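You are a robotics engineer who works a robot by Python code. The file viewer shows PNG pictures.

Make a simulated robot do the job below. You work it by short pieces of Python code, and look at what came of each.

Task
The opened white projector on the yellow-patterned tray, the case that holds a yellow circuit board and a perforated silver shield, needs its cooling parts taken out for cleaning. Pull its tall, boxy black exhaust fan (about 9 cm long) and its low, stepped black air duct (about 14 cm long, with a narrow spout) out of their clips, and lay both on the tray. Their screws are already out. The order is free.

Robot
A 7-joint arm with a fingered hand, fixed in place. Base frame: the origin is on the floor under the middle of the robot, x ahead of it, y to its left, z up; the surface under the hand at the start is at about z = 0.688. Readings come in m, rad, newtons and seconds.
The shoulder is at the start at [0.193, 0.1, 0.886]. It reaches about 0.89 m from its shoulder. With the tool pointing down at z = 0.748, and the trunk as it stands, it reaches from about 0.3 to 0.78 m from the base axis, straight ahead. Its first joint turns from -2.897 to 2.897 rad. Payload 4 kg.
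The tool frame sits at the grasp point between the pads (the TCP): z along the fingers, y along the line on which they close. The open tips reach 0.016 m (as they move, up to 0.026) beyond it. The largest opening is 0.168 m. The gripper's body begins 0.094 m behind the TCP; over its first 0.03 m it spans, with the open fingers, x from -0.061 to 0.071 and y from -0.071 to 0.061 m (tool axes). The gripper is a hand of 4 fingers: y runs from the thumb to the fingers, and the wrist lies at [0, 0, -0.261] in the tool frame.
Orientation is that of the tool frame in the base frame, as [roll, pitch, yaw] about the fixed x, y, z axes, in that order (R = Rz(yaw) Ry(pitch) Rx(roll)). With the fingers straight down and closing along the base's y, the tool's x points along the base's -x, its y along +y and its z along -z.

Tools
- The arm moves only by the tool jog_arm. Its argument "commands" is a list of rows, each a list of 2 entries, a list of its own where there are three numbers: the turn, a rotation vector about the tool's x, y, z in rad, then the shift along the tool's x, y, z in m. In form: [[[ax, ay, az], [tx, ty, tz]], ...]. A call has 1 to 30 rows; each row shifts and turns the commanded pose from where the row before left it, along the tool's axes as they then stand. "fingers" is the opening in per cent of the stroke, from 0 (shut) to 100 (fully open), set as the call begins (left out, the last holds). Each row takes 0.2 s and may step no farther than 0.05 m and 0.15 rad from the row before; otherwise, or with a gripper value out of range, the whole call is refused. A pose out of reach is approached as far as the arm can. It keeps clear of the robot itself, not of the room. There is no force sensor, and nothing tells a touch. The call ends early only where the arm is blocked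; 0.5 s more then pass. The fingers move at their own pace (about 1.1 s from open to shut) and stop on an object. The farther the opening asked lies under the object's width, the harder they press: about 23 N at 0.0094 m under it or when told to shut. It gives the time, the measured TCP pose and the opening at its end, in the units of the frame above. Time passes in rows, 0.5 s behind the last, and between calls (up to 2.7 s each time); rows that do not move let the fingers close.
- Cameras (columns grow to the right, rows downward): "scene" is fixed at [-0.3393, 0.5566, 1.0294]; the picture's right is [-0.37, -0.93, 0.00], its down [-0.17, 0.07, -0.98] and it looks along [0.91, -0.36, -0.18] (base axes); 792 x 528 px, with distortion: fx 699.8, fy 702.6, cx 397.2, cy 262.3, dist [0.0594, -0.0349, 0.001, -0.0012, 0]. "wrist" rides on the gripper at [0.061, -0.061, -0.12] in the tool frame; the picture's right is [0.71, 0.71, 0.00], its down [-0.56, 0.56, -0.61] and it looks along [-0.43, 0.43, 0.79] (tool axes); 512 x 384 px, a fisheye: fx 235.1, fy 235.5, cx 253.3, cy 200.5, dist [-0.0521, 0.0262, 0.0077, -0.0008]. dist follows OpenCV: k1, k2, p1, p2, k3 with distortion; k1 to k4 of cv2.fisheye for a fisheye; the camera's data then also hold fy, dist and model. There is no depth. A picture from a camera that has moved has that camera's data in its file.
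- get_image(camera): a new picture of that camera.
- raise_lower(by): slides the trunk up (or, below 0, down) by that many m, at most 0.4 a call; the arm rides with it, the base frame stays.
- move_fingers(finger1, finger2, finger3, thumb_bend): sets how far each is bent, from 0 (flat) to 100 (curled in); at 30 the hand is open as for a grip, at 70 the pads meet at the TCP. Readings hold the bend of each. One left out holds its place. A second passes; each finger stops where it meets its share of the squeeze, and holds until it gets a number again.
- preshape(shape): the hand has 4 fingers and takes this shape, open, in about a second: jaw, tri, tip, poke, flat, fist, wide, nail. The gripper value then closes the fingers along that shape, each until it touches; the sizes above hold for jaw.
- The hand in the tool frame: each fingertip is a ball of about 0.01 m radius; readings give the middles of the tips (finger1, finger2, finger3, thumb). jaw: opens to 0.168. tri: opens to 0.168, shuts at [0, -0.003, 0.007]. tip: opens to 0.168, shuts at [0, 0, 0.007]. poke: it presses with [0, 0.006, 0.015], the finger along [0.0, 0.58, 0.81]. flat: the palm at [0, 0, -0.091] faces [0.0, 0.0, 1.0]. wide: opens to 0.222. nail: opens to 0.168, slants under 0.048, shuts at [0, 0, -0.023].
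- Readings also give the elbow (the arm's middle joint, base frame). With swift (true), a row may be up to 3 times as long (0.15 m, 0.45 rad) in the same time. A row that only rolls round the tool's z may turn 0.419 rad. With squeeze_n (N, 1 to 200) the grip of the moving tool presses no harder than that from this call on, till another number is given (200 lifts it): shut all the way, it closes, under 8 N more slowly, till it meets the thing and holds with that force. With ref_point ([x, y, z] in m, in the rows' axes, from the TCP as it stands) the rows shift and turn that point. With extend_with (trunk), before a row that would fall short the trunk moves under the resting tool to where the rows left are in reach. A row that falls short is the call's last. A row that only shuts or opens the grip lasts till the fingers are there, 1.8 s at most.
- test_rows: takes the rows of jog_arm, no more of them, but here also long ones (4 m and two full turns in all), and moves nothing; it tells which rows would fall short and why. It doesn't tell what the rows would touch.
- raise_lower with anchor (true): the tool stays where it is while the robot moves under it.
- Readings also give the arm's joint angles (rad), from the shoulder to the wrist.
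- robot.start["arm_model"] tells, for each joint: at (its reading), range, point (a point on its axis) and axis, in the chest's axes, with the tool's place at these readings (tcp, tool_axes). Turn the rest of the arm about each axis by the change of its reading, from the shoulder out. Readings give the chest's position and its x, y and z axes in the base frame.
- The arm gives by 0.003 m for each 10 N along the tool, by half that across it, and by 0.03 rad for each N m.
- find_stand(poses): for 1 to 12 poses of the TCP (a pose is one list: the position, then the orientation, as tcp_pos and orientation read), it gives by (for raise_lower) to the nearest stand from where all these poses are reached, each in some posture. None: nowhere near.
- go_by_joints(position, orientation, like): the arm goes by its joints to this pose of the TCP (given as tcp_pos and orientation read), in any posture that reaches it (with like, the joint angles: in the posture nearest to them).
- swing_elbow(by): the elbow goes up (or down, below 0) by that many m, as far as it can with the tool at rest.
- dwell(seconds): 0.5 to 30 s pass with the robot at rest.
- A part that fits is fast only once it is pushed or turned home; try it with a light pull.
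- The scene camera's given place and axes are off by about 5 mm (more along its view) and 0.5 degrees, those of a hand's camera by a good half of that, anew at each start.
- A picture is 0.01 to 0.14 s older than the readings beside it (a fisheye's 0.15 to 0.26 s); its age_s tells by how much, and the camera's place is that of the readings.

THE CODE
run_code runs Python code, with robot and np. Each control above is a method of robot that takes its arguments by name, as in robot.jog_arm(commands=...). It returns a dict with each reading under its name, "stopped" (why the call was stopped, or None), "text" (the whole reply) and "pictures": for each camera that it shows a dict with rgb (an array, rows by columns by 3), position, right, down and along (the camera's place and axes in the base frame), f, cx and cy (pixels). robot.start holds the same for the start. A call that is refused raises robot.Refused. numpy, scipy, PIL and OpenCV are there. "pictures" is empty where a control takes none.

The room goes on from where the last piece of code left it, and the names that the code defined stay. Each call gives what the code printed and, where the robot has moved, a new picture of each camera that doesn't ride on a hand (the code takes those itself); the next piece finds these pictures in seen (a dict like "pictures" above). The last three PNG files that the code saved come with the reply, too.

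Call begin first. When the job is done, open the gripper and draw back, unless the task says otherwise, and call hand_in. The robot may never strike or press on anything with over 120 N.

Request:
begin()

```text
The code runs in /workdir/runs/start0.
clock: 0.0
tcp_pos: [0.3753, 0.371, 0.9801]
orientation: [-3.14, 0.001, -3.14]
width: 0.1678
shape: jaw
bend: [30.0, 30.0, 30.0, 30.0]
fingertips: [[0.0932, -0.001, 0.007], [0.0001, 0.0927, 0.0069], [-0.0929, 0.0, 0.0071], [0.0, -0.093, 0.0065]]
joint angles: [-0.646, -0.333, 0.007, 1.646, 0.014, 1.489, -0.607]
elbow: [0.2155, 0.1317, 1.2258]
trunk travel left (down, up): [-0.45, 0.14]
chest position: [-0.0007, 0.0004, 0.9663]
chest axes: [[1.0, 0.0004, 0.0], [-0.0004, 1.0, -0.0002], [0.0, 0.0002, 1.0]]
at 0 s; pictures: scene
```

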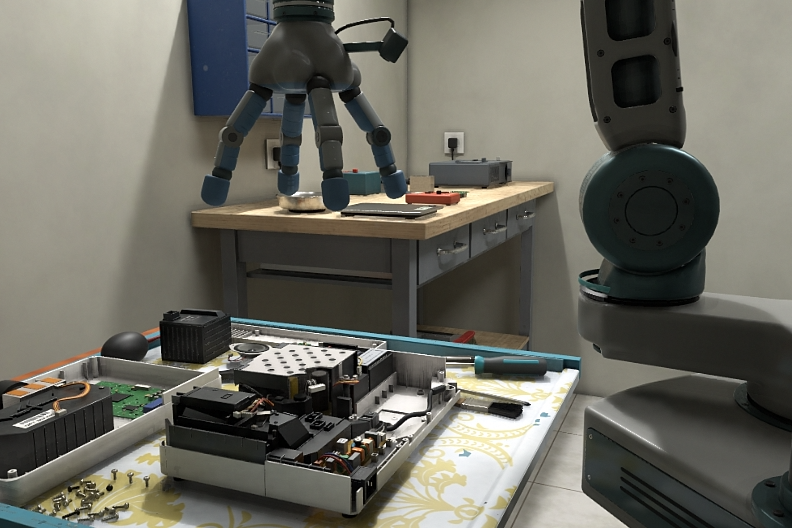

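```python
from PIL import Image
import json
print({k:v for k,v in robot.start.items() if k not in('pictures','text')})
r=robot.get_image(camera='wrist')
print(r['text'])
p=r['pictures']['wrist']
print({k:v for k,v in p.items() if k!='rgb'})
Image.fromarray(p['rgb']).resize((1024,768),Image.LANCZOS).save('w.png')
s=robot.start['pictures']['scene']
print({k:v for k,v in s.items() if k!='rgb'})
Image.fromarray(s['rgb']).crop((0,280,600,528)).resize((1800,744),Image.LANCZOS).save('s.png')
```

```text
{'stopped': None, 'clock': 0.0, 'tcp_pos': [0.3753, 0.371, 0.9801], 'orientation': [-3.14, 0.001, -3.14], 'width': 0.1678, 'shape': 'jaw', 'bend': [30.0, 30.0, 30.0, 30.0], 'fingertips': [[0.0932, -0.001, 0.007], [0.0001, 0.0927, 0.0069], [-0.0929, 0.0, 0.0071], [0.0, -0.093, 0.0065]], 'joint angles': [-0.646, -0.333, 0.007, 1.646, 0.014, 1.489, -0.607], 'elbow': [0.2155, 0.1317, 1.2258], 'trunk travel left (down, up)': [-0.45, 0.14], 'chest position': [-0.0007, 0.0004, 0.9663], 'chest axes': [[1.0, 0.0004, 0.0], [-0.0004, 1.0, -0.0002], [0.0, 0.0002, 1.0]], 'arm_model': {'at': [-0.6463, -0.33301, 0.0075, 1.64532, 0.01466, 1.48894, -0.60668], 'range': [[-2.86234, 2.86234], [-2.35619, 2.35619], [-1.46608, 2.05949], [0.03491, 2.56563], [-1.46608, 1.46608], [-2.00713, 2.00713], [-3.00197, 3.00197]], 'point': [[0.06, -0.0001, -0.1597], [0.1925, 0.0998, -0.0797], [0.1925, 0.0998, 0.0001], [0.2137, 0.1312, 0.2621], [0.3329, 0.3087, 0.2806], [0.3754, 0.37, 0.2745], [0.3754, 0.37, 0.2045]], 'axis': [[0.0, 0.0002, -1.0], [0.0, 0.0002, -1.0], [-0.8301, 0.5576, 0.0001], [-0.8301, 0.5576, 0.0001], [-0.0457, -0.0678, -0.9967], [-0.8219, 0.5697, -0.0011], [0.0009, -0.0006, -1.0]], 'slides': [False, False, False, False, False, False, False], 'tcp': [0.3756, 0.3698, 0.0137], 'tool_axes': [[-1.0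, -0.0005, -0.0009], [-0.0005, 1.0, -0.0006], [0.0009, -0.0006, -1.0]]}}
taken
{'position': array([0.3135, 0.3087, 1.1012]), 'right': array([-0.7087,  0.7055, -0.0009]), 'down': array([0.5565, 0.5598, 0.6139]), 'along': array([ 0.4337,  0.4346, -0.7893]), 'f': 235.1, 'cx': 253.3, 'cy': 200.5, 'fy': 235.5, 'dist': array([-0.0521,  0.0262,  0.0077, -0.0008]), 'model': 'fisheye', 'age_s': 0.18}
{'position': array([-0.3393,  0.5566,  1.0294]), 'right': array([-0.3684, -0.9297,  0.    ]), 'down': array([-0.1681,  0.0666, -0.9835]), 'along': array([ 0.9143, -0.3623, -0.1809]), 'f': 699.8, 'cx': 397.2, 'cy': 262.3, 'fy': 702.6, 'dist': array([ 0.0594, -0.0349,  0.001 , -0.0012,  0.    ]), 'model': 'radial', 'age_s': 0.082}
at 0 s; pictures: w.png, s.png
```

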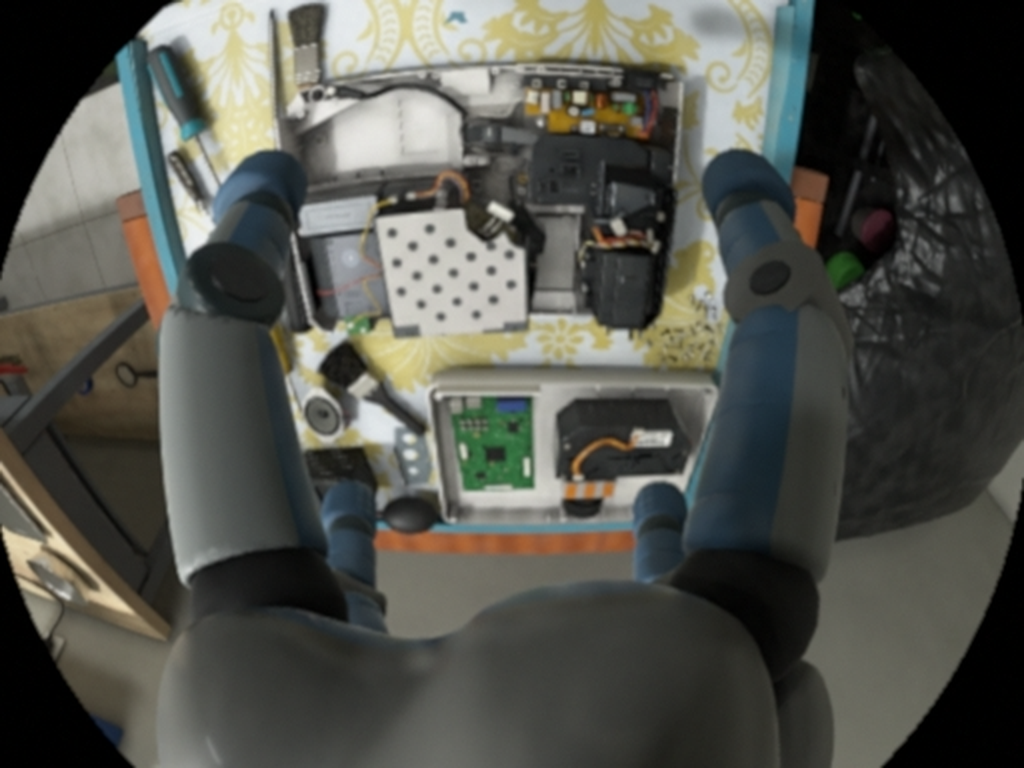

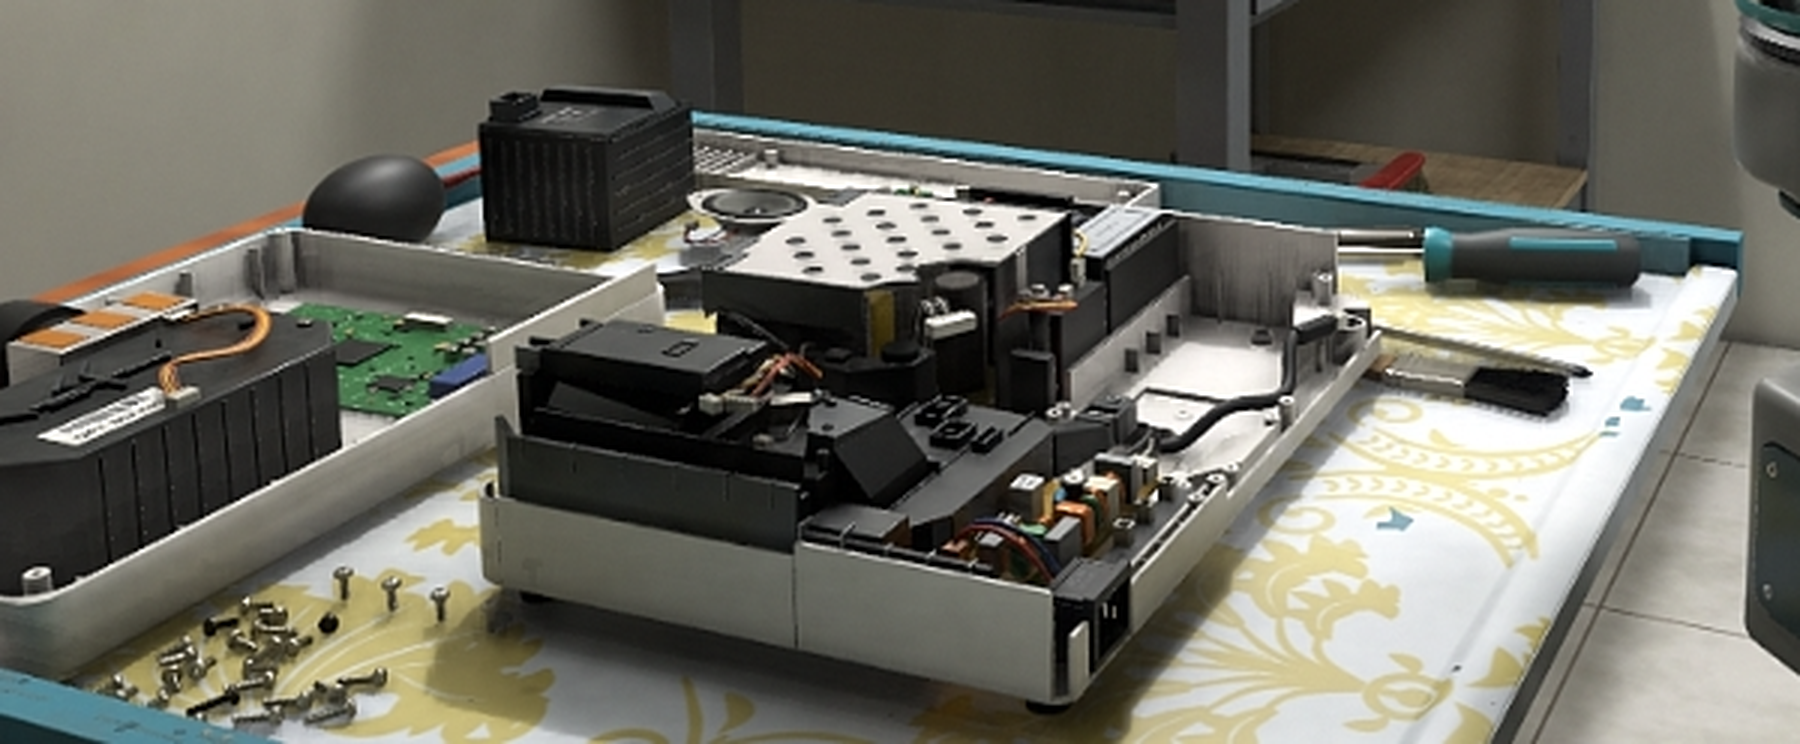

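```python
import cv2
from scipy.spatial.transform import Rotation as Rot
def proj(p,P):
    P=np.asarray(P,float); sh=P.shape[:-1]; P=P.reshape(-1,3)-p['position']
    x=P@p['right']; y=P@p['down']; z=P@p['along']; d=p['dist']
    if p['model']=='fisheye':
        r=np.hypot(x,y); th=np.arctan2(r,z)
        td=th*(1+d[0]*th**2+d[1]*th**4+d[2]*th**6+d[3]*th**8)
        s=td/np.maximum(r,1e-9); u=x*s; v=y*s
    else:
        a=x/z;b=y/z;r2=a*a+b*b;k=1+d[0]*r2+d[1]*r2**2+d[4]*r2**3
        u=a*k+2*d[2]*a*b+d[3]*(r2+2*a*a); v=b*k+d[2]*(r2+2*b*b)+2*d[3]*a*b
    return np.stack([p['f']*u+p['cx'],p['fy']*v+p['cy']],-1).reshape(sh+(2,))
def ray(p,u,v):
    K=np.array([[p['f'],0,p['cx']],[0,p['fy'],p['cy']],[0,0,1.]])
    pt=np.array([[[u,v]]],float)
    if p['model']=='fisheye': q=cv2.fisheye.undistortPoints(pt,K,np.array(p['dist'],float))[0,0]
    else: q=cv2.undistortPoints(pt,K,np.array(p['dist'],float))[0,0]
    d=q[0]*p['right']+q[1]*p['down']+p['along']
    return d/np.linalg.norm(d)
def hit(p,u,v,z):
    d=ray(p,u,v); return p['position']+d*(z-p['position'][2])/d[2]
def tri(obs):
    A=np.zeros((3,3));b=np.zeros(3)
    for p,u,v in obs:
        d=ray(p,u,v);M=np.eye(3)-np.outer(d,d);A+=M;b+=M@p['position']
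    X=np.linalg.solve(A,b)
    return X,[np.round(proj(p,X)-[u,v],1).tolist() for p,u,v in obs]
W0=p; S0=s
for n,(u,v) in dict(c1=(682,75),c2=(275,90),c3=(290,330),c4=(665,325),duct=(580,170),fan=(630,280),shield=(455,270)).items():
    print(n,hit(W0,u/2,v/2,0.74).round(3))
for n,(u,v) in dict(t1=(130,45),t2=(810,0),t3=(400,525),t4=(650,527)).items():
    print(n,hit(W0,u/2,v/2,0.70).round(3))
```

```text
c1 [0.201 0.381 0.74 ]
c2 [0.424 0.163 0.74 ]
c3 [0.598 0.302 0.74 ]
c4 [0.348 0.547 0.74 ]
duct [0.315 0.389 0.74 ]
fan [0.346 0.489 0.74 ]
shield [0.446 0.381 0.74 ]
t1 [ 0.485 -0.031  0.7  ]
t2 [0.03  0.402 0.7  ]
t3 [0.803 0.582 0.7  ]
t4 [0.55  0.847 0.7  ]
at 0 s; pictures: none, as the robot has not moved
```

```python
last=dict(robot.start)
def pose(r=None):
    r=r or last
    return np.array(r['tcp_pos']),Rot.from_euler('xyz',r['orientation']).as_matrix()
def show(r):
    print('t',r['clock'],'pos',r['tcp_pos'],'ori',r['orientation'],'w',r['width'],'bend',r['bend'],'stopped',r['stopped'])
def rows_to(p0,R0,p1,R1,step=0.03,astep=0.12):
    rv=Rot.from_matrix(R0.T@R1).as_rotvec()
    n=int(max(1,np.ceil(np.linalg.norm(p1-p0)/step),np.ceil(np.linalg.norm(rv)/astep)))
    rows=[];R=R0.copy();dR=Rot.from_rotvec(rv/n).as_matrix()
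    for i in range(n):
        rows.append([(rv/n).tolist(),(R.T@(p1-p0)/n).tolist()]);R=R@dR
    return rows
def jog(rows,**kw):
    global last
    r=robot.jog_arm(commands=rows,**kw); last=r
    if r['stopped']: print('STOPPED',r['text'])
    return r
def go(p1,R1=None,step=0.03,astep=0.12,quiet=False,**kw):
    p0,R0=pose(); R1=R0 if R1 is None else R1
    rows=rows_to(p0,R0,np.array(p1,float),R1,step,astep)
    for i in range(0,len(rows),30):
        r=jog(rows[i:i+30],**kw)
        if r['stopped']: break
    if not quiet: show(r)
    return r
def Rdown(yaw):
    # yaw 0: start orientation (tool x=-X, y=+Y)
    return Rot.from_euler('z',yaw,degrees=True).as_matrix()@np.diag([-1.,1,-1])
pics={}
def snap(name,scale=2,cam='wrist'):
    p=robot.get_image(camera=cam)['pictures'][cam]; pics[name]=p
    im=Image.fromarray(p['rgb']); 
    if scale: im.resize((int(im.width*scale),int(im.height*scale)),Image.LANCZOS).save(name+'.png')
    return p
def virt(p,center,updir,half,npx=900,along=None):
    # pinhole re-rendering looking at center
    c=np.array(center,float);a=c-p['position'];D=np.linalg.norm(a);a/=D
    dn=-np.array(updir,float);dn-=a*(dn@a);dn/=np.linalg.norm(dn);rt=np.cross(dn,a)
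    g=np.linspace(-half,half,npx)
    P=c+g[None,:,None]*rt+g[:,None,None]*dn
    uv=proj(p,P).astype(np.float32)
    return cv2.remap(p['rgb'],uv[...,0],uv[...,1],cv2.INTER_CUBIC)
def gam(im,g=0.6):
    return (255*(im/255.)**g).astype(np.uint8)
r=go([0.36,0.47,0.90],Rdown(0))
p=snap('a1')
print(r['text'])
```

```text
t 1.5 pos [0.36, 0.4703, 0.8988] ori [-3.138, -0.001, 3.141] w 0.1678 bend [30.0, 30.0, 30.0, 30.0] stopped None
clock: 1.5
tcp_pos: [0.36, 0.4703, 0.8988]
orientation: [-3.138, -0.001, 3.141]
width: 0.1678
shape: jaw
bend: [30.0, 30.0, 30.0, 30.0]
fingertips: [[0.0932, -0.001, 0.007], [0.0001, 0.0927, 0.0069], [-0.0929, 0.0, 0.0071], [0.0, -0.093, 0.0065]]
joint angles: [-0.77, -0.332, 0.309, 1.541, 0.007, 1.293, -0.476]
elbow: [0.2296, 0.2158, 1.2038]
joints allow a turn about the tool's z of: [3.665, -2.618]
trunk travel left (down, up): [-0.45, 0.14]
chest position: [-0.0008, 0.0002, 0.9663]
chest axes: [[1.0, 0.0, 0.0001], [0.0, 1.0, 0.0], [-0.0001, 0.0, 1.0]]
at 2 s; pictures: scene, a1.png
```

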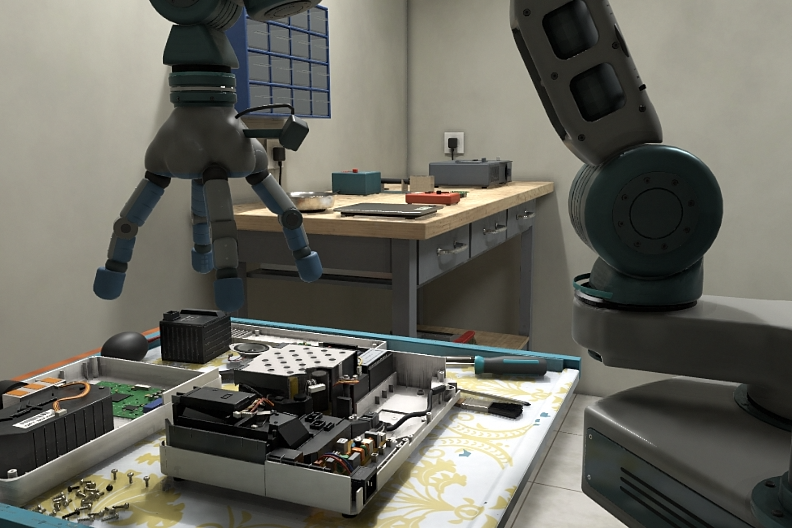

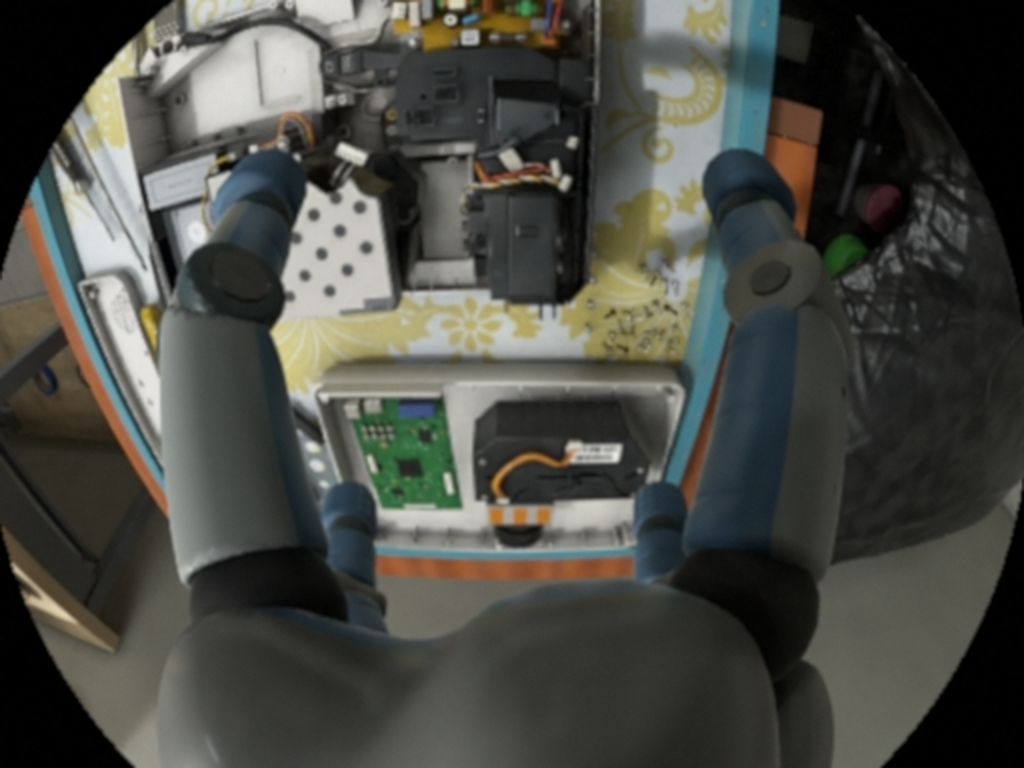

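```python
U=np.array([-0.7071,0.7071,0]);V=np.array([0.7071,0.7071,0])
r=go([0.36,0.47,0.84],Rdown(0)); robot.dwell(seconds=0.5)
p=snap('a2',0)
Image.fromarray(gam(virt(p,[0.32,0.43,0.74],-V,0.13,1000))).save('a2.png')
r=go([0.325,0.435,0.84],Rdown(0)); robot.dwell(seconds=0.5)
p=snap('a3',0)
Image.fromarray(gam(virt(p,[0.32,0.43,0.74],-V,0.13,1000))).save('a3.png')
r=go([0.40,0.51,0.84],Rdown(0)); robot.dwell(seconds=0.5)
p=snap('a4',0)
Image.fromarray(gam(virt(p,[0.32,0.43,0.74],-V,0.13,1000))).save('a4.png')
```

```text
t 2.4 pos [0.3586, 0.4701, 0.8395] ori [3.136, 0.003, -3.142] w 0.1678 bend [30.0, 30.0, 30.0, 30.0] stopped None
t 3.8 pos [0.3253, 0.4334, 0.8403] ori [-3.138, -0.001, -3.141] w 0.1678 bend [30.0, 30.0, 30.0, 30.0] stopped None
t 5.6 pos [0.4015, 0.5115, 0.8426] ori [-3.141, -0.003, -3.141] w 0.1678 bend [30.0, 30.0, 30.0, 30.0] stopped None
at 6 s; pictures: scene, a2.png, a3.png, a4.png
```

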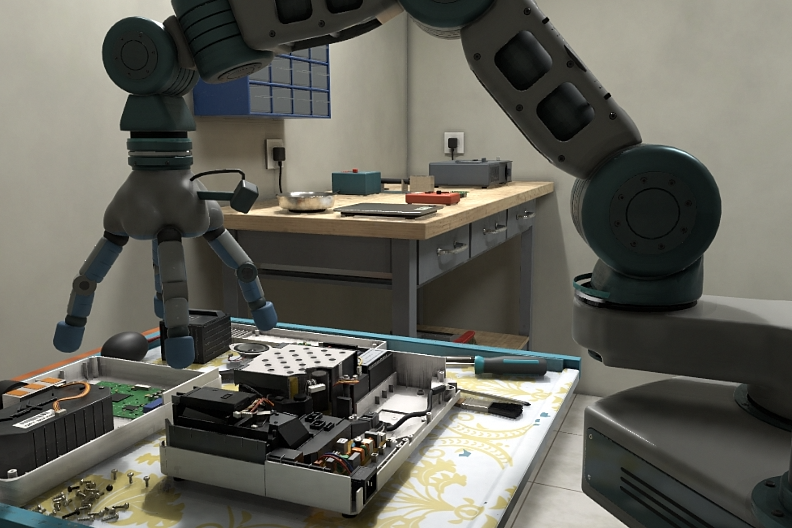

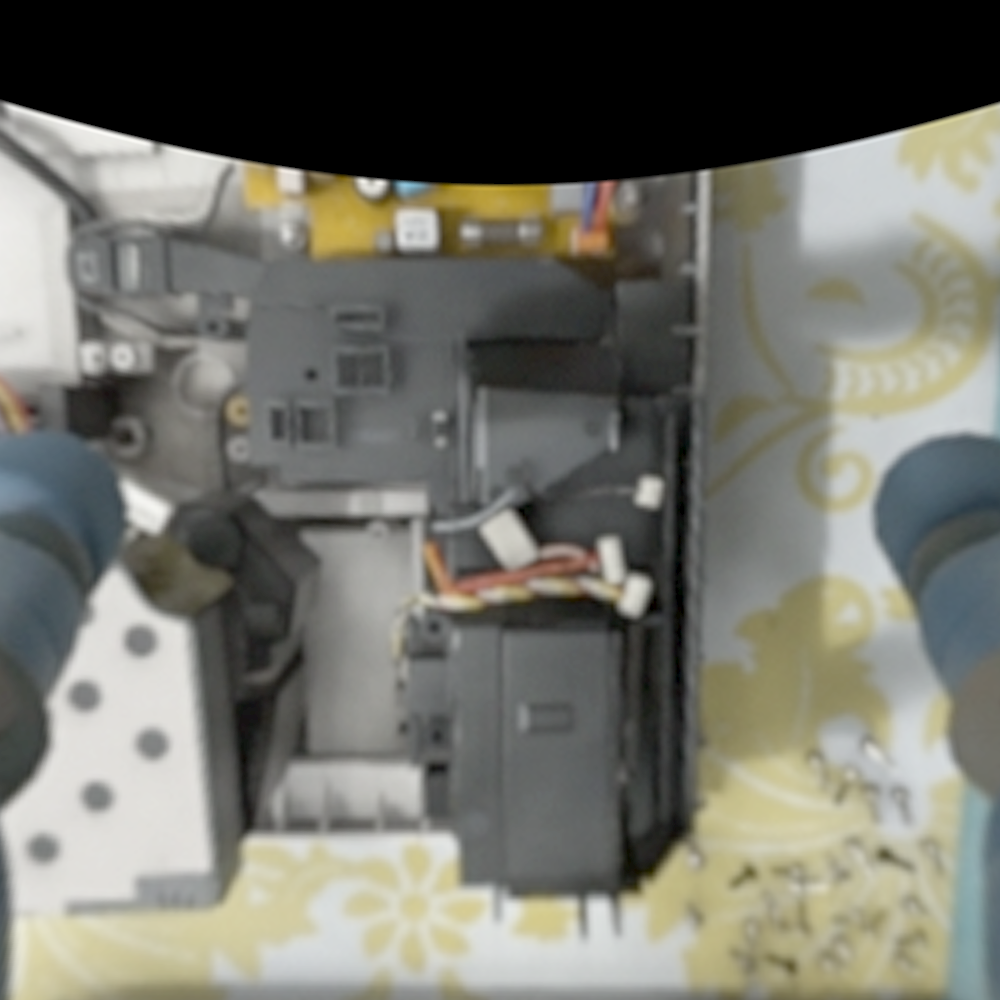

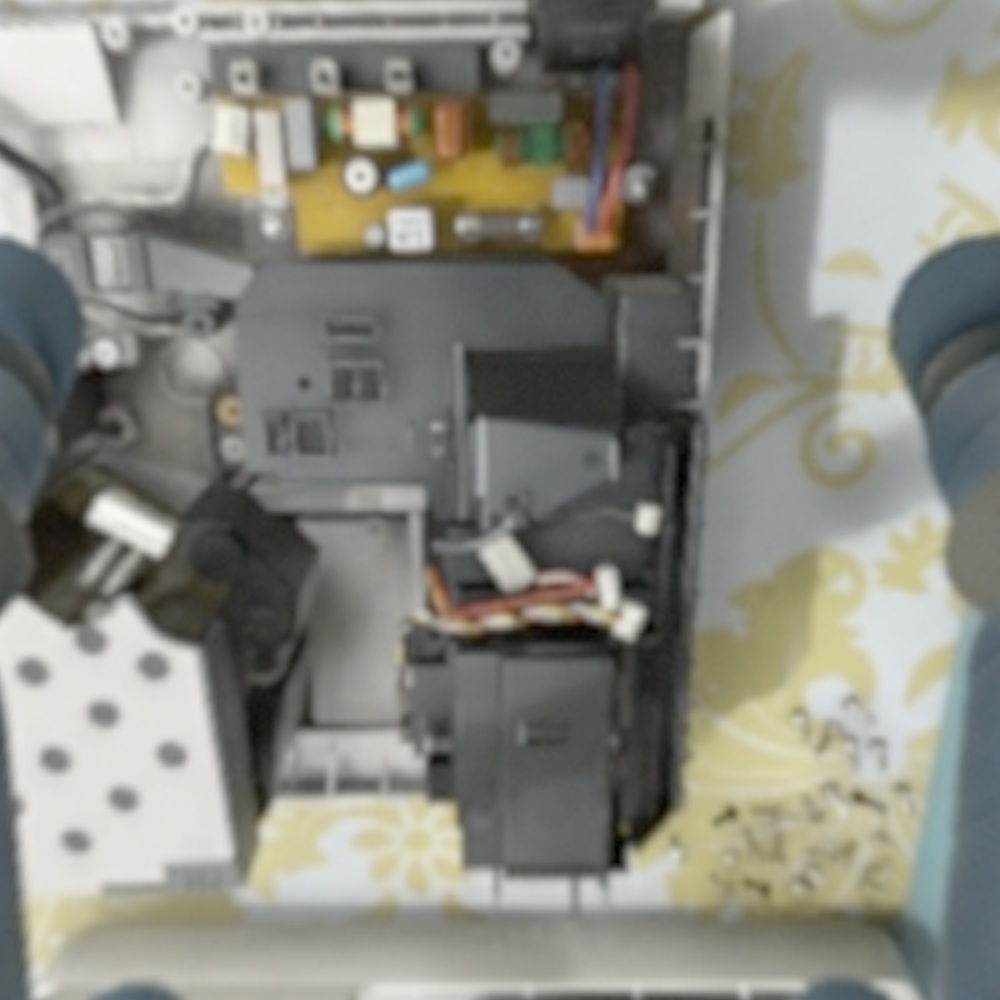

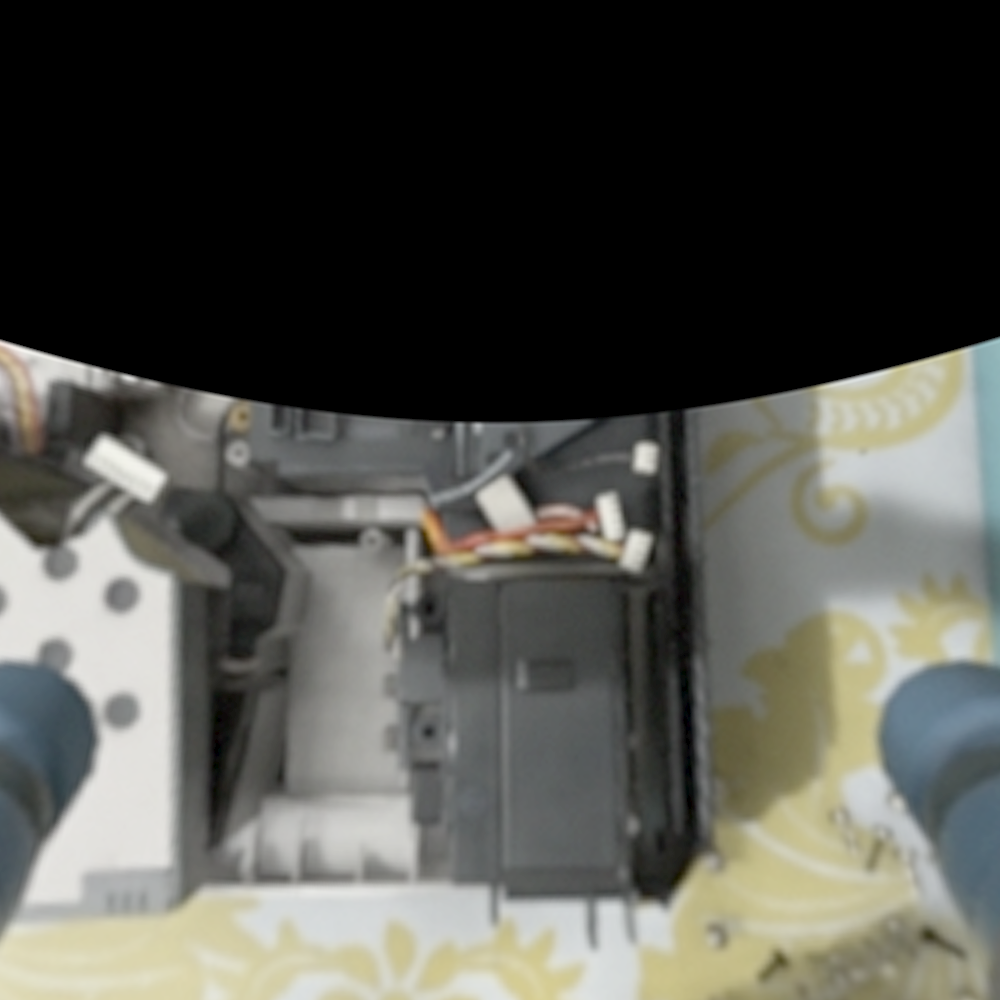

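```python
def rest():
    global last
    last=robot.dwell(seconds=0.5); return last
C=np.array([0.325,0.435,0])
def view(name,yaw,off=(0,0),z=0.83,c=C,fw=0.02):
    R=Rdown(yaw); f=Rot.from_euler('z',yaw,degrees=True).apply(V)
    go(np.array([c[0],c[1],z])+f*fw+U*off[0]+V*off[1],R); rest()
    return snap(name,0)
for n,y in (('b1',-45),('b2',-90),('b3',-135),('b4',-180)):
    view(n,y)
ims=[gam(virt(pics[n],[0.32,0.43,0.74],Rot.from_euler('z',y,degrees=True).apply(-V),0.12,1000)) for n,y in (('b2',-90),('b3',-135),('b4',-180))]
for i,im in enumerate(ims): Image.fromarray(im).save(f'v{i}.png')
```

```text
t 8.1 pos [0.3449, 0.4341, 0.827] ori [3.14, 0.002, 2.355] w 0.1678 bend [30.0, 30.0, 30.0, 30.0] stopped None
t 10.3 pos [0.3397, 0.42, 0.8306] ori [3.138, -0.003, 1.568] w 0.1678 bend [30.0, 30.0, 30.0, 30.0] stopped None
t 12.7 pos [0.3246, 0.4164, 0.8307] ori [-3.137, 0.001, 0.779] w 0.1678 bend [30.0, 30.0, 30.0, 30.0] stopped None
t 15.0 pos [0.311, 0.4202, 0.8305] ori [3.138, 0.002, -0.004] w 0.1678 bend [30.0, 30.0, 30.0, 30.0] stopped None
at 15 s; pictures: scene, v0.png, v1.png, v2.png
```

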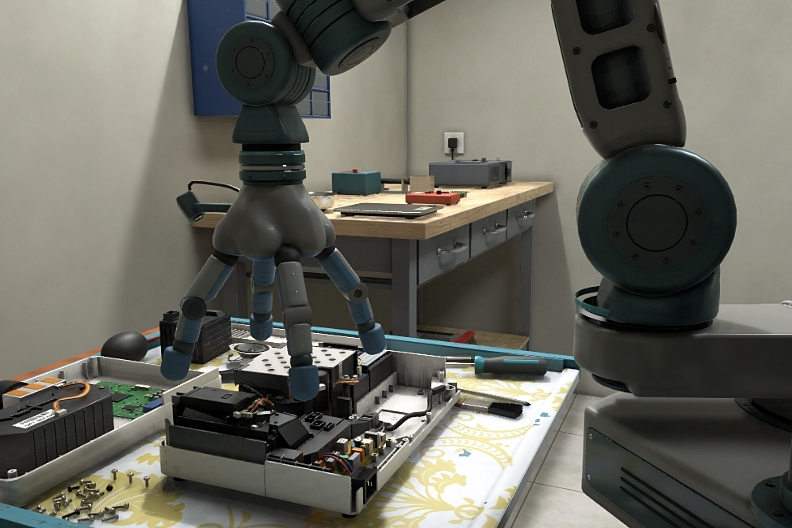

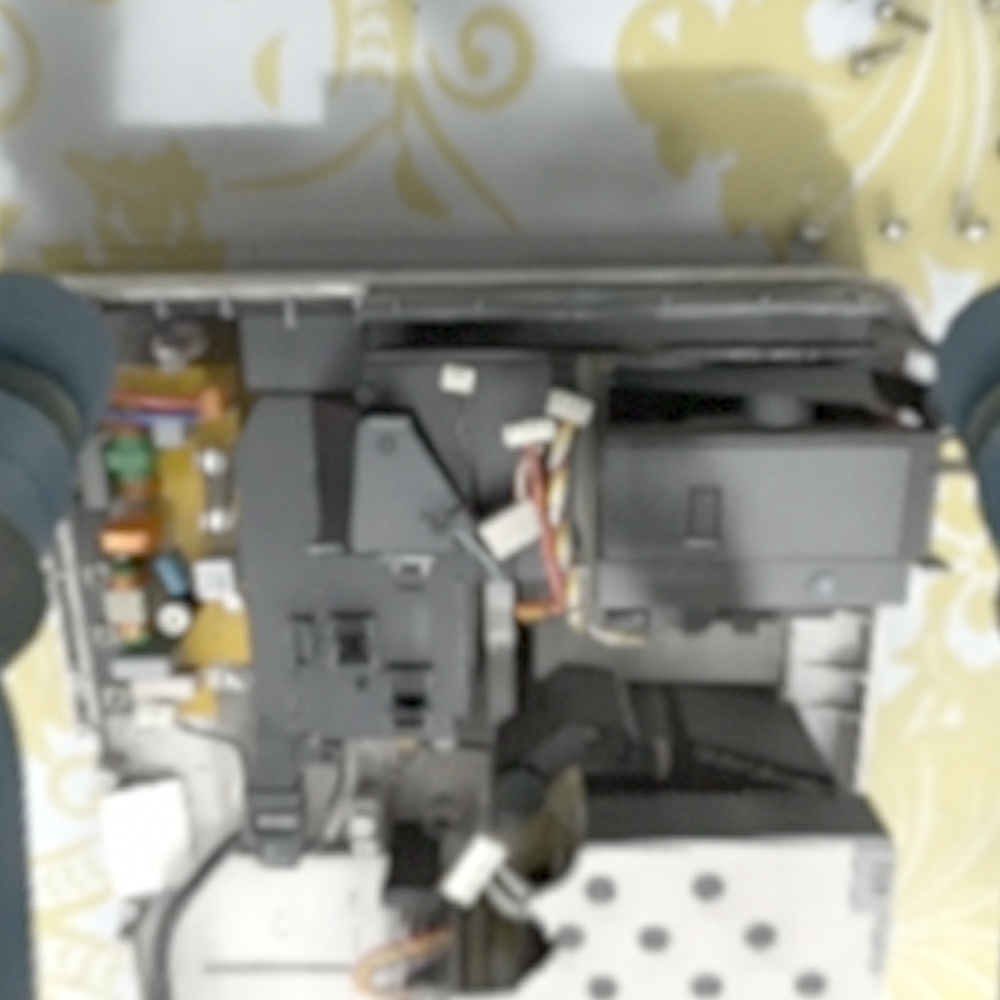

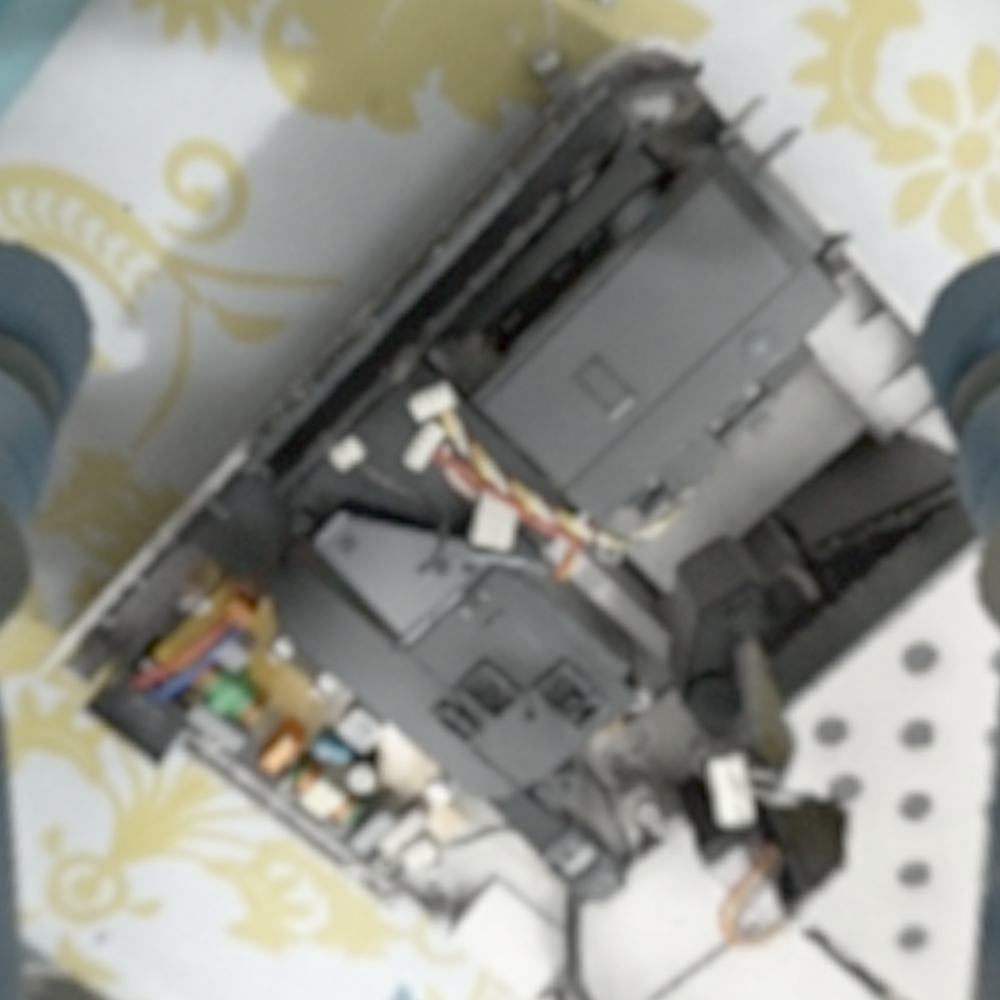

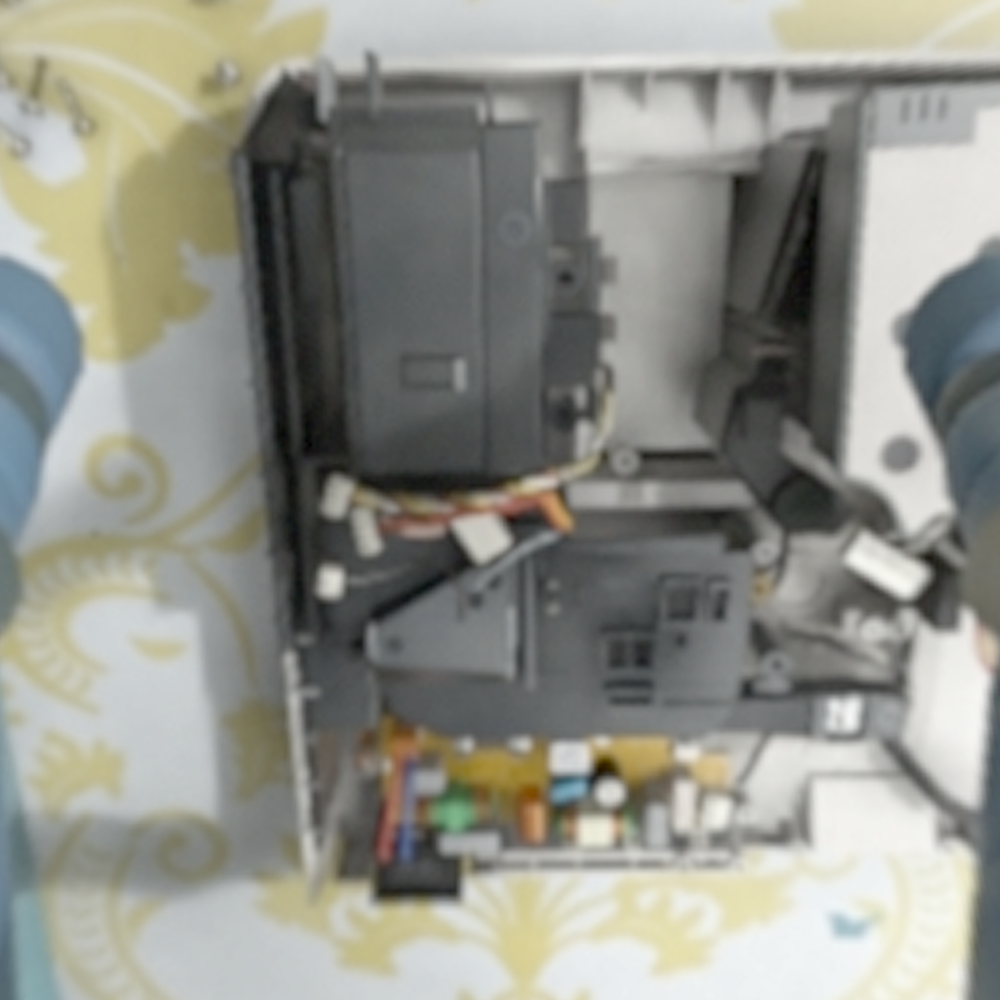

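```python
view('b5',-180,off=(0.03,0.04))
view('b6',-90,off=(0.0,0.05))
view('b7',-90,off=(-0.05,0.0))
view('b8',0,off=(0.0,-0.05))
view('b9',45)
view('b10',90)
view('b11',90,off=(0.05,0.0))
ims=[gam(virt(pics[n],[0.32,0.43,0.74],Rot.from_euler('z',y,degrees=True).apply(-V),0.12,1000)) for n,y in (('b7',-90),('b8',0),('b11',90))]
for i,im in enumerate(ims): Image.fromarray(im).save(f'v{i}.png')
```

```text
t 16.3 pos [0.3179, 0.4704, 0.8311] ori [3.139, -0.001, 0.0] w 0.1678 bend [30.0, 30.0, 30.0, 30.0] stopped None
t 20.0 pos [0.3738, 0.4566, 0.8292] ori [-3.139, 0.0, 1.578] w 0.1678 bend [30.0, 30.0, 30.0, 30.0] stopped None
t 21.4 pos [0.3742, 0.3832, 0.8296] ori [-3.141, -0.002, 1.568] w 0.1678 bend [30.0, 30.0, 30.0, 30.0] stopped None
t 25.1 pos [0.3027, 0.4158, 0.8297] ori [3.14, 0.002, -3.136] w 0.1678 bend [30.0, 30.0, 30.0, 30.0] stopped None
t 27.4 pos [0.3267, 0.4551, 0.8282] ori [-3.139, -0.003, -2.357] w 0.1678 bend [30.0, 30.0, 30.0, 30.0] stopped None
t 29.7 pos [0.3099, 0.4485, 0.8287] ori [3.138, 0.002, -1.566] w 0.1678 bend [30.0, 30.0, 30.0, 30.0] stopped None
t 31.0 pos [0.2757, 0.4846, 0.8319] ori [3.14, 0.0, -1.57] w 0.1678 bend [30.0, 30.0, 30.0, 30.0] stopped None
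at 31 s; pictures: scene, v0.png, v1.png, v2.png
```

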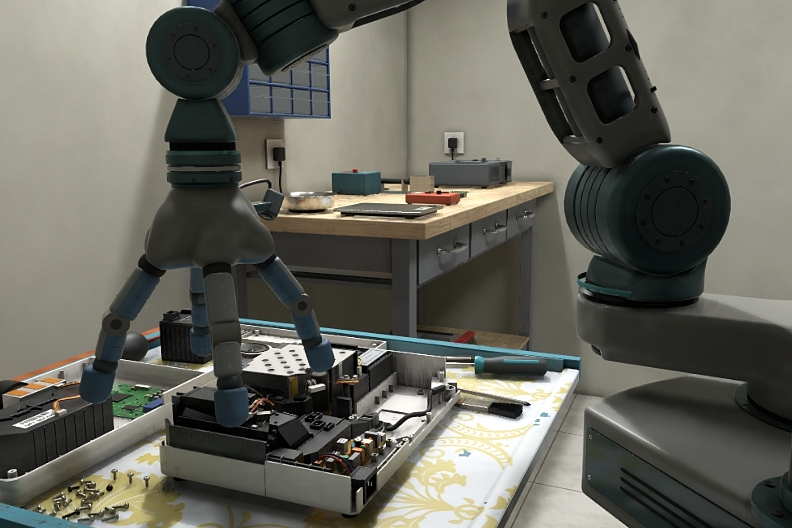

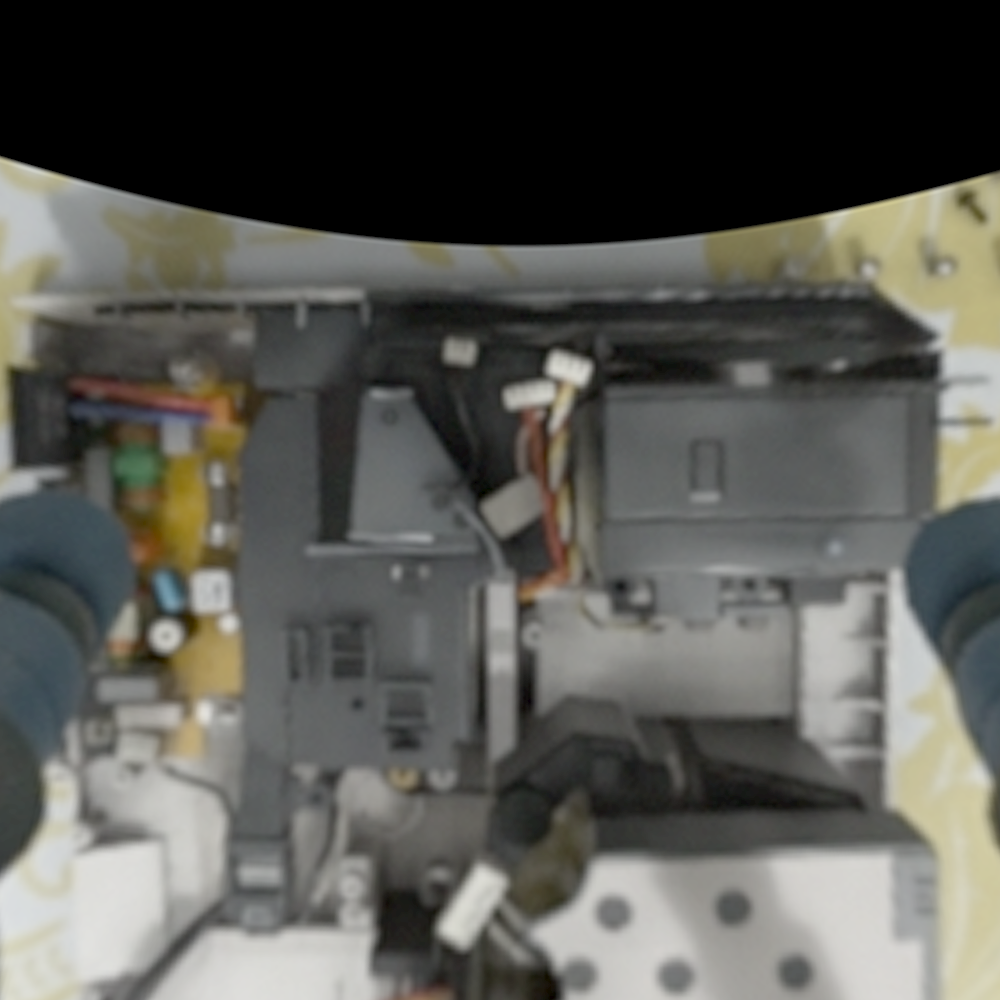

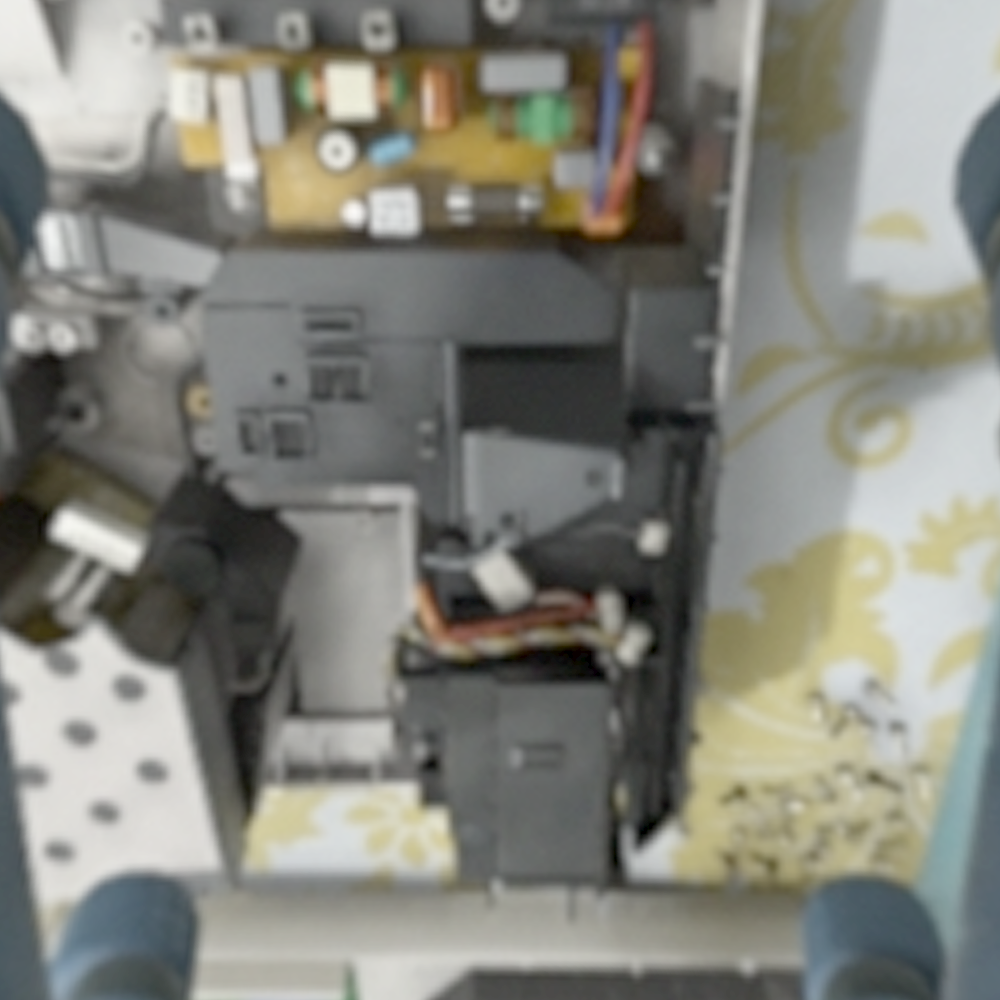

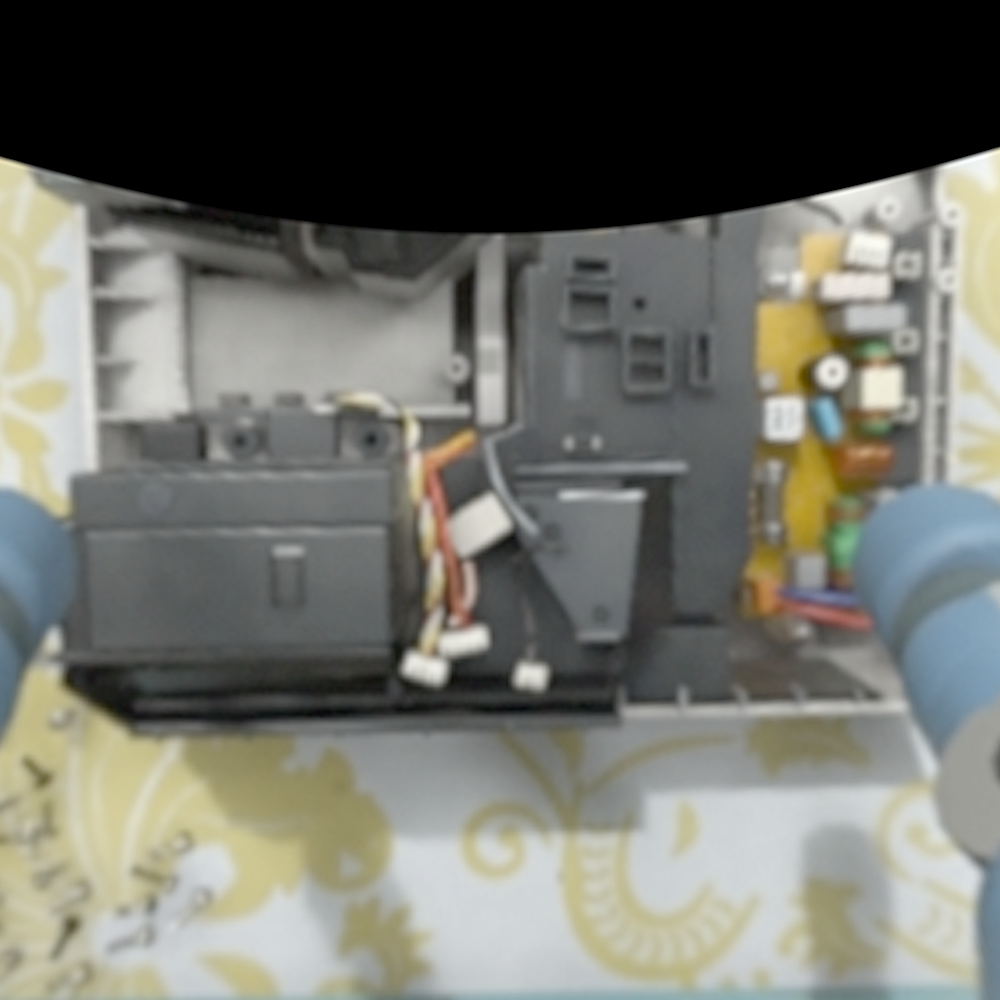

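```python
from scipy.optimize import least_squares
O=np.array([0.32,0.43,0.0])
def W(u,v,z): 
    u,v,z=np.broadcast_arrays(u,v,z)
    return O+u[...,None]*U+v[...,None]*V+z[...,None]*np.array([0,0,1.])
def L(P):
    P=np.asarray(P); return np.stack([(P-O)@U,(P-O)@V,P[...,2]],-1)
# hand mask for open jaw
mask=np.full((384,512),255,np.uint8)
for poly in ([(100,95),(115,72),(145,70),(160,90),(148,130),(143,165),(168,235),(192,238),(196,310),(230,310),(245,290),(315,285),(312,238),(345,236),(362,160),(358,130),(346,90),(360,70),(385,70),(402,95),(420,135),(430,190),(425,384),(75,384),(74,170),(85,135)],):
    cv2.fillPoly(mask,[np.array(poly,np.int32)],0)
yy,xx=np.mgrid[:384,:512]; mask[np.hypot(xx-253,yy-200)>245]=0; mask[:2]=0
def ortho(p,z,ur=(-0.16,0.16),vr=(-0.16,0.16),res=0.0005,m=False):
    us=np.arange(ur[0],ur[1],res);vs=np.arange(vr[0],vr[1],res)
    uv=proj(p,W(us[None,:],vs[:,None],z)).astype(np.float32)
    im=cv2.remap(p['rgb'],uv[...,0],uv[...,1],cv2.INTER_CUBIC)
    if m: return im,cv2.remap(mask,uv[...,0],uv[...,1],cv2.INTER_NEAREST),uv
    return im
names=['a1','a2','a3','a4']+['b%d'%i for i in range(1,12)]
sift=cv2.SIFT_create(contrastThreshold=0.015)
F={}
for n in names:
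    im,m,uv=ortho(pics[n],0.72,(-0.2,0.2),(-0.2,0.2),0.0005,True)
    g=cv2.cvtColor(gam(im),cv2.COLOR_RGB2GRAY)
    k,d=sift.detectAndCompute(g,cv2.erode(m,np.ones((15,15))))
    xy=np.array([q.pt for q in k],np.float32)
    px=cv2.remap(uv,xy[None,:,0],xy[None,:,1],cv2.INTER_LINEAR)[0]
    F[n]=(px,d,np.array([ray(pics[n],*q) for q in px]))
M=[]
bf=cv2.BFMatcher()
for i,a in enumerate(names):
    for b in names[i+1:]:
        ms=bf.knnMatch(F[a][1],F[b][1],k=2)
        for m1,m2 in ms:
            if m1.distance<0.7*m2.distance:
                da=F[a][2][m1.queryIdx];db=F[b][2][m1.trainIdx]
                nrm=np.cross(da,db);s_=np.linalg.norm(nrm)
                if s_<0.1: continue
                dp=pics[b]['position']-pics[a]['position']
                e=dp@nrm/s_
                t=np.cross(dp,db)@nrm/s_**2
                X=pics[a]['position']+t*da
                if abs(e)<0.007 and 0.66<X[2]<0.8: M.append((names.index(a),names.index(b),da,db,X,e))
print(len(M),np.std([m[5] for m in M]))
ia=np.array([m[0] for m in M]);ib=np.array([m[1] for m in M])
Rc=np.array([np.stack([pics[n]['right'],pics[n]['down'],pics[n]['along']],1) for n in names]);Pc=np.array([pics[n]['position'] for n in names])
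ca=np.einsum('nij,ni->nj',Rc[ia],np.array([m[2] for m in M]));cb=np.einsum('nij,ni->nj',Rc[ib],np.array([m[3] for m in M]))
def cams(x):
    dR=Rot.from_rotvec(x[:3]).as_matrix(); e=x[6:].reshape(-1,6)
    R=Rot.from_rotvec(e[:,:3]).as_matrix()@Rc@dR; P=Pc+Rc@x[3:6]+e[:,3:]
    return R,P
def res(x,full=False):
    R,P=cams(x)
    da=np.einsum('nij,nj->ni',R[ia],ca);db=np.einsum('nij,nj->ni',R[ib],cb)
    n=np.cross(da,db);s=np.linalg.norm(n,axis=1);dp=P[ib]-P[ia]
    e=(dp*n).sum(1)/s
    if full:
        t=(np.cross(dp,db)*n).sum(1)/s**2
        return e,P[ia]+t[:,None]*da,s
    ee=x[6:].reshape(-1,6)
    return np.concatenate([e/0.0004,x[:3]/0.005,x[3:6]/0.003,(ee[:,:3]/0.001).ravel(),(ee[:,3:]/0.0003).ravel()])
sol=least_squares(res,np.zeros(6+6*len(names)),loss='soft_l1',x_scale=0.001)
print(sol.x[:6]); print(np.abs(sol.x[6:].reshape(-1,6)).max(0))
e,X,s_=res(sol.x,True); print(np.median(abs(e)))
ok=(abs(e)<0.0005)&(s_>0.25)
print(np.histogram(X[ok,2],bins=np.arange(0.68,0.79,0.002)))
```

```text
2941 0.0015642010770924994
[0.00125073 0.00073187 0.00356179 0.00053212 0.02913348 0.00189811]
[0.00386581 0.0049669  0.00171258 0.02308934 0.02184851 0.02501363]
0.00014184479754052534
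(array([0, 0, 0, 0, 0, 0, 0, 0, 0, 0, 0, 0, 0, 0, 0, 0, 0, 0, 0, 0, 0, 0,
       0, 0, 0, 0, 0, 0, 0, 0, 0, 0, 0, 0, 0, 0, 0, 0, 0, 0, 0, 0, 0, 0,
       0, 0, 0, 0, 0, 0, 0, 0, 0, 0]), array([0.68 , 0.682, 0.684, 0.686, 0.688, 0.69 , 0.692, 0.694, 0.696,
       0.698, 0.7  , 0.702, 0.704, 0.706, 0.708, 0.71 , 0.712, 0.714,
       0.716, 0.718, 0.72 , 0.722, 0.724, 0.726, 0.728, 0.73 , 0.732,
       0.734, 0.736, 0.738, 0.74 , 0.742, 0.744, 0.746, 0.748, 0.75 ,
       0.752, 0.754, 0.756, 0.758, 0.76 , 0.762, 0.764, 0.766, 0.768,
       0.77 , 0.772, 0.774, 0.776, 0.778, 0.78 , 0.782, 0.784, 0.786,
       0.788]))
at 31 s; pictures: none, as the robot has not moved
```

```python
def res(x,full=False):
    R,P=cams(x)
    da=np.einsum('nij,nj->ni',R[ia],ca);db=np.einsum('nij,nj->ni',R[ib],cb)
    n=np.cross(da,db);s=np.linalg.norm(n,axis=1);dp=P[ib]-P[ia]
    e=(dp*n).sum(1)/s
    t=(np.cross(dp,db)*n).sum(1)/s**2; t2=(np.cross(dp,da)*n).sum(1)/s**2
    ea=e/np.hypot(t,t2)
    if full: return ea,P[ia]+t[:,None]*da,s
    q=ea/0.0015; q=np.sign(q)*np.sqrt(np.log1p(q*q))
    ee=x[6:].reshape(-1,6)
    return np.concatenate([q*0.7,x[:3]/0.005,x[3:6]/0.003,(ee[:,:3]/0.001).ravel(),(ee[:,3:]/0.0003).ravel()])
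sol=least_squares(res,np.zeros(6+6*len(names)),x_scale=0.001)
print(sol.x[:6]); print(np.abs(sol.x[6:].reshape(-1,6)).max(0))
e,X,s_=res(sol.x,True); print(np.median(abs(e)))
ok=(abs(e)<0.002)&(s_>0.25)
h,b=np.histogram(X[ok,2],bins=np.arange(0.67,0.79,0.002)); print([(round(bb,3),hh) for bb,hh in zip(b.tolist(),h.tolist()) if hh])
```

```text
[ 0.00186897  0.00509541 -0.00195387  0.00028338 -0.00050182 -0.00022631]
[0.00288126 0.00179775 0.00127903 0.00077133 0.00098109 0.00059733]
0.000653418585345006
[(0.69, 1), (0.696, 7), (0.698, 16), (0.7, 219), (0.702, 156), (0.704, 58), (0.706, 3), (0.708, 1), (0.712, 1), (0.714, 2), (0.716, 2), (0.718, 13), (0.72, 5), (0.722, 5), (0.724, 8), (0.726, 15), (0.728, 14), (0.73, 19), (0.732, 18), (0.734, 11), (0.736, 7), (0.738, 11), (0.74, 28), (0.742, 10), (0.744, 5), (0.746, 8), (0.748, 14), (0.75, 14), (0.752, 2), (0.754, 1), (0.756, 1), (0.758, 1), (0.762, 3), (0.764, 9), (0.766, 74), (0.768, 81), (0.77, 11), (0.772, 53), (0.774, 131), (0.776, 44), (0.778, 89), (0.78, 50), (0.782, 25), (0.784, 1)]
at 31 s; pictures: none, as the robot has not moved
```

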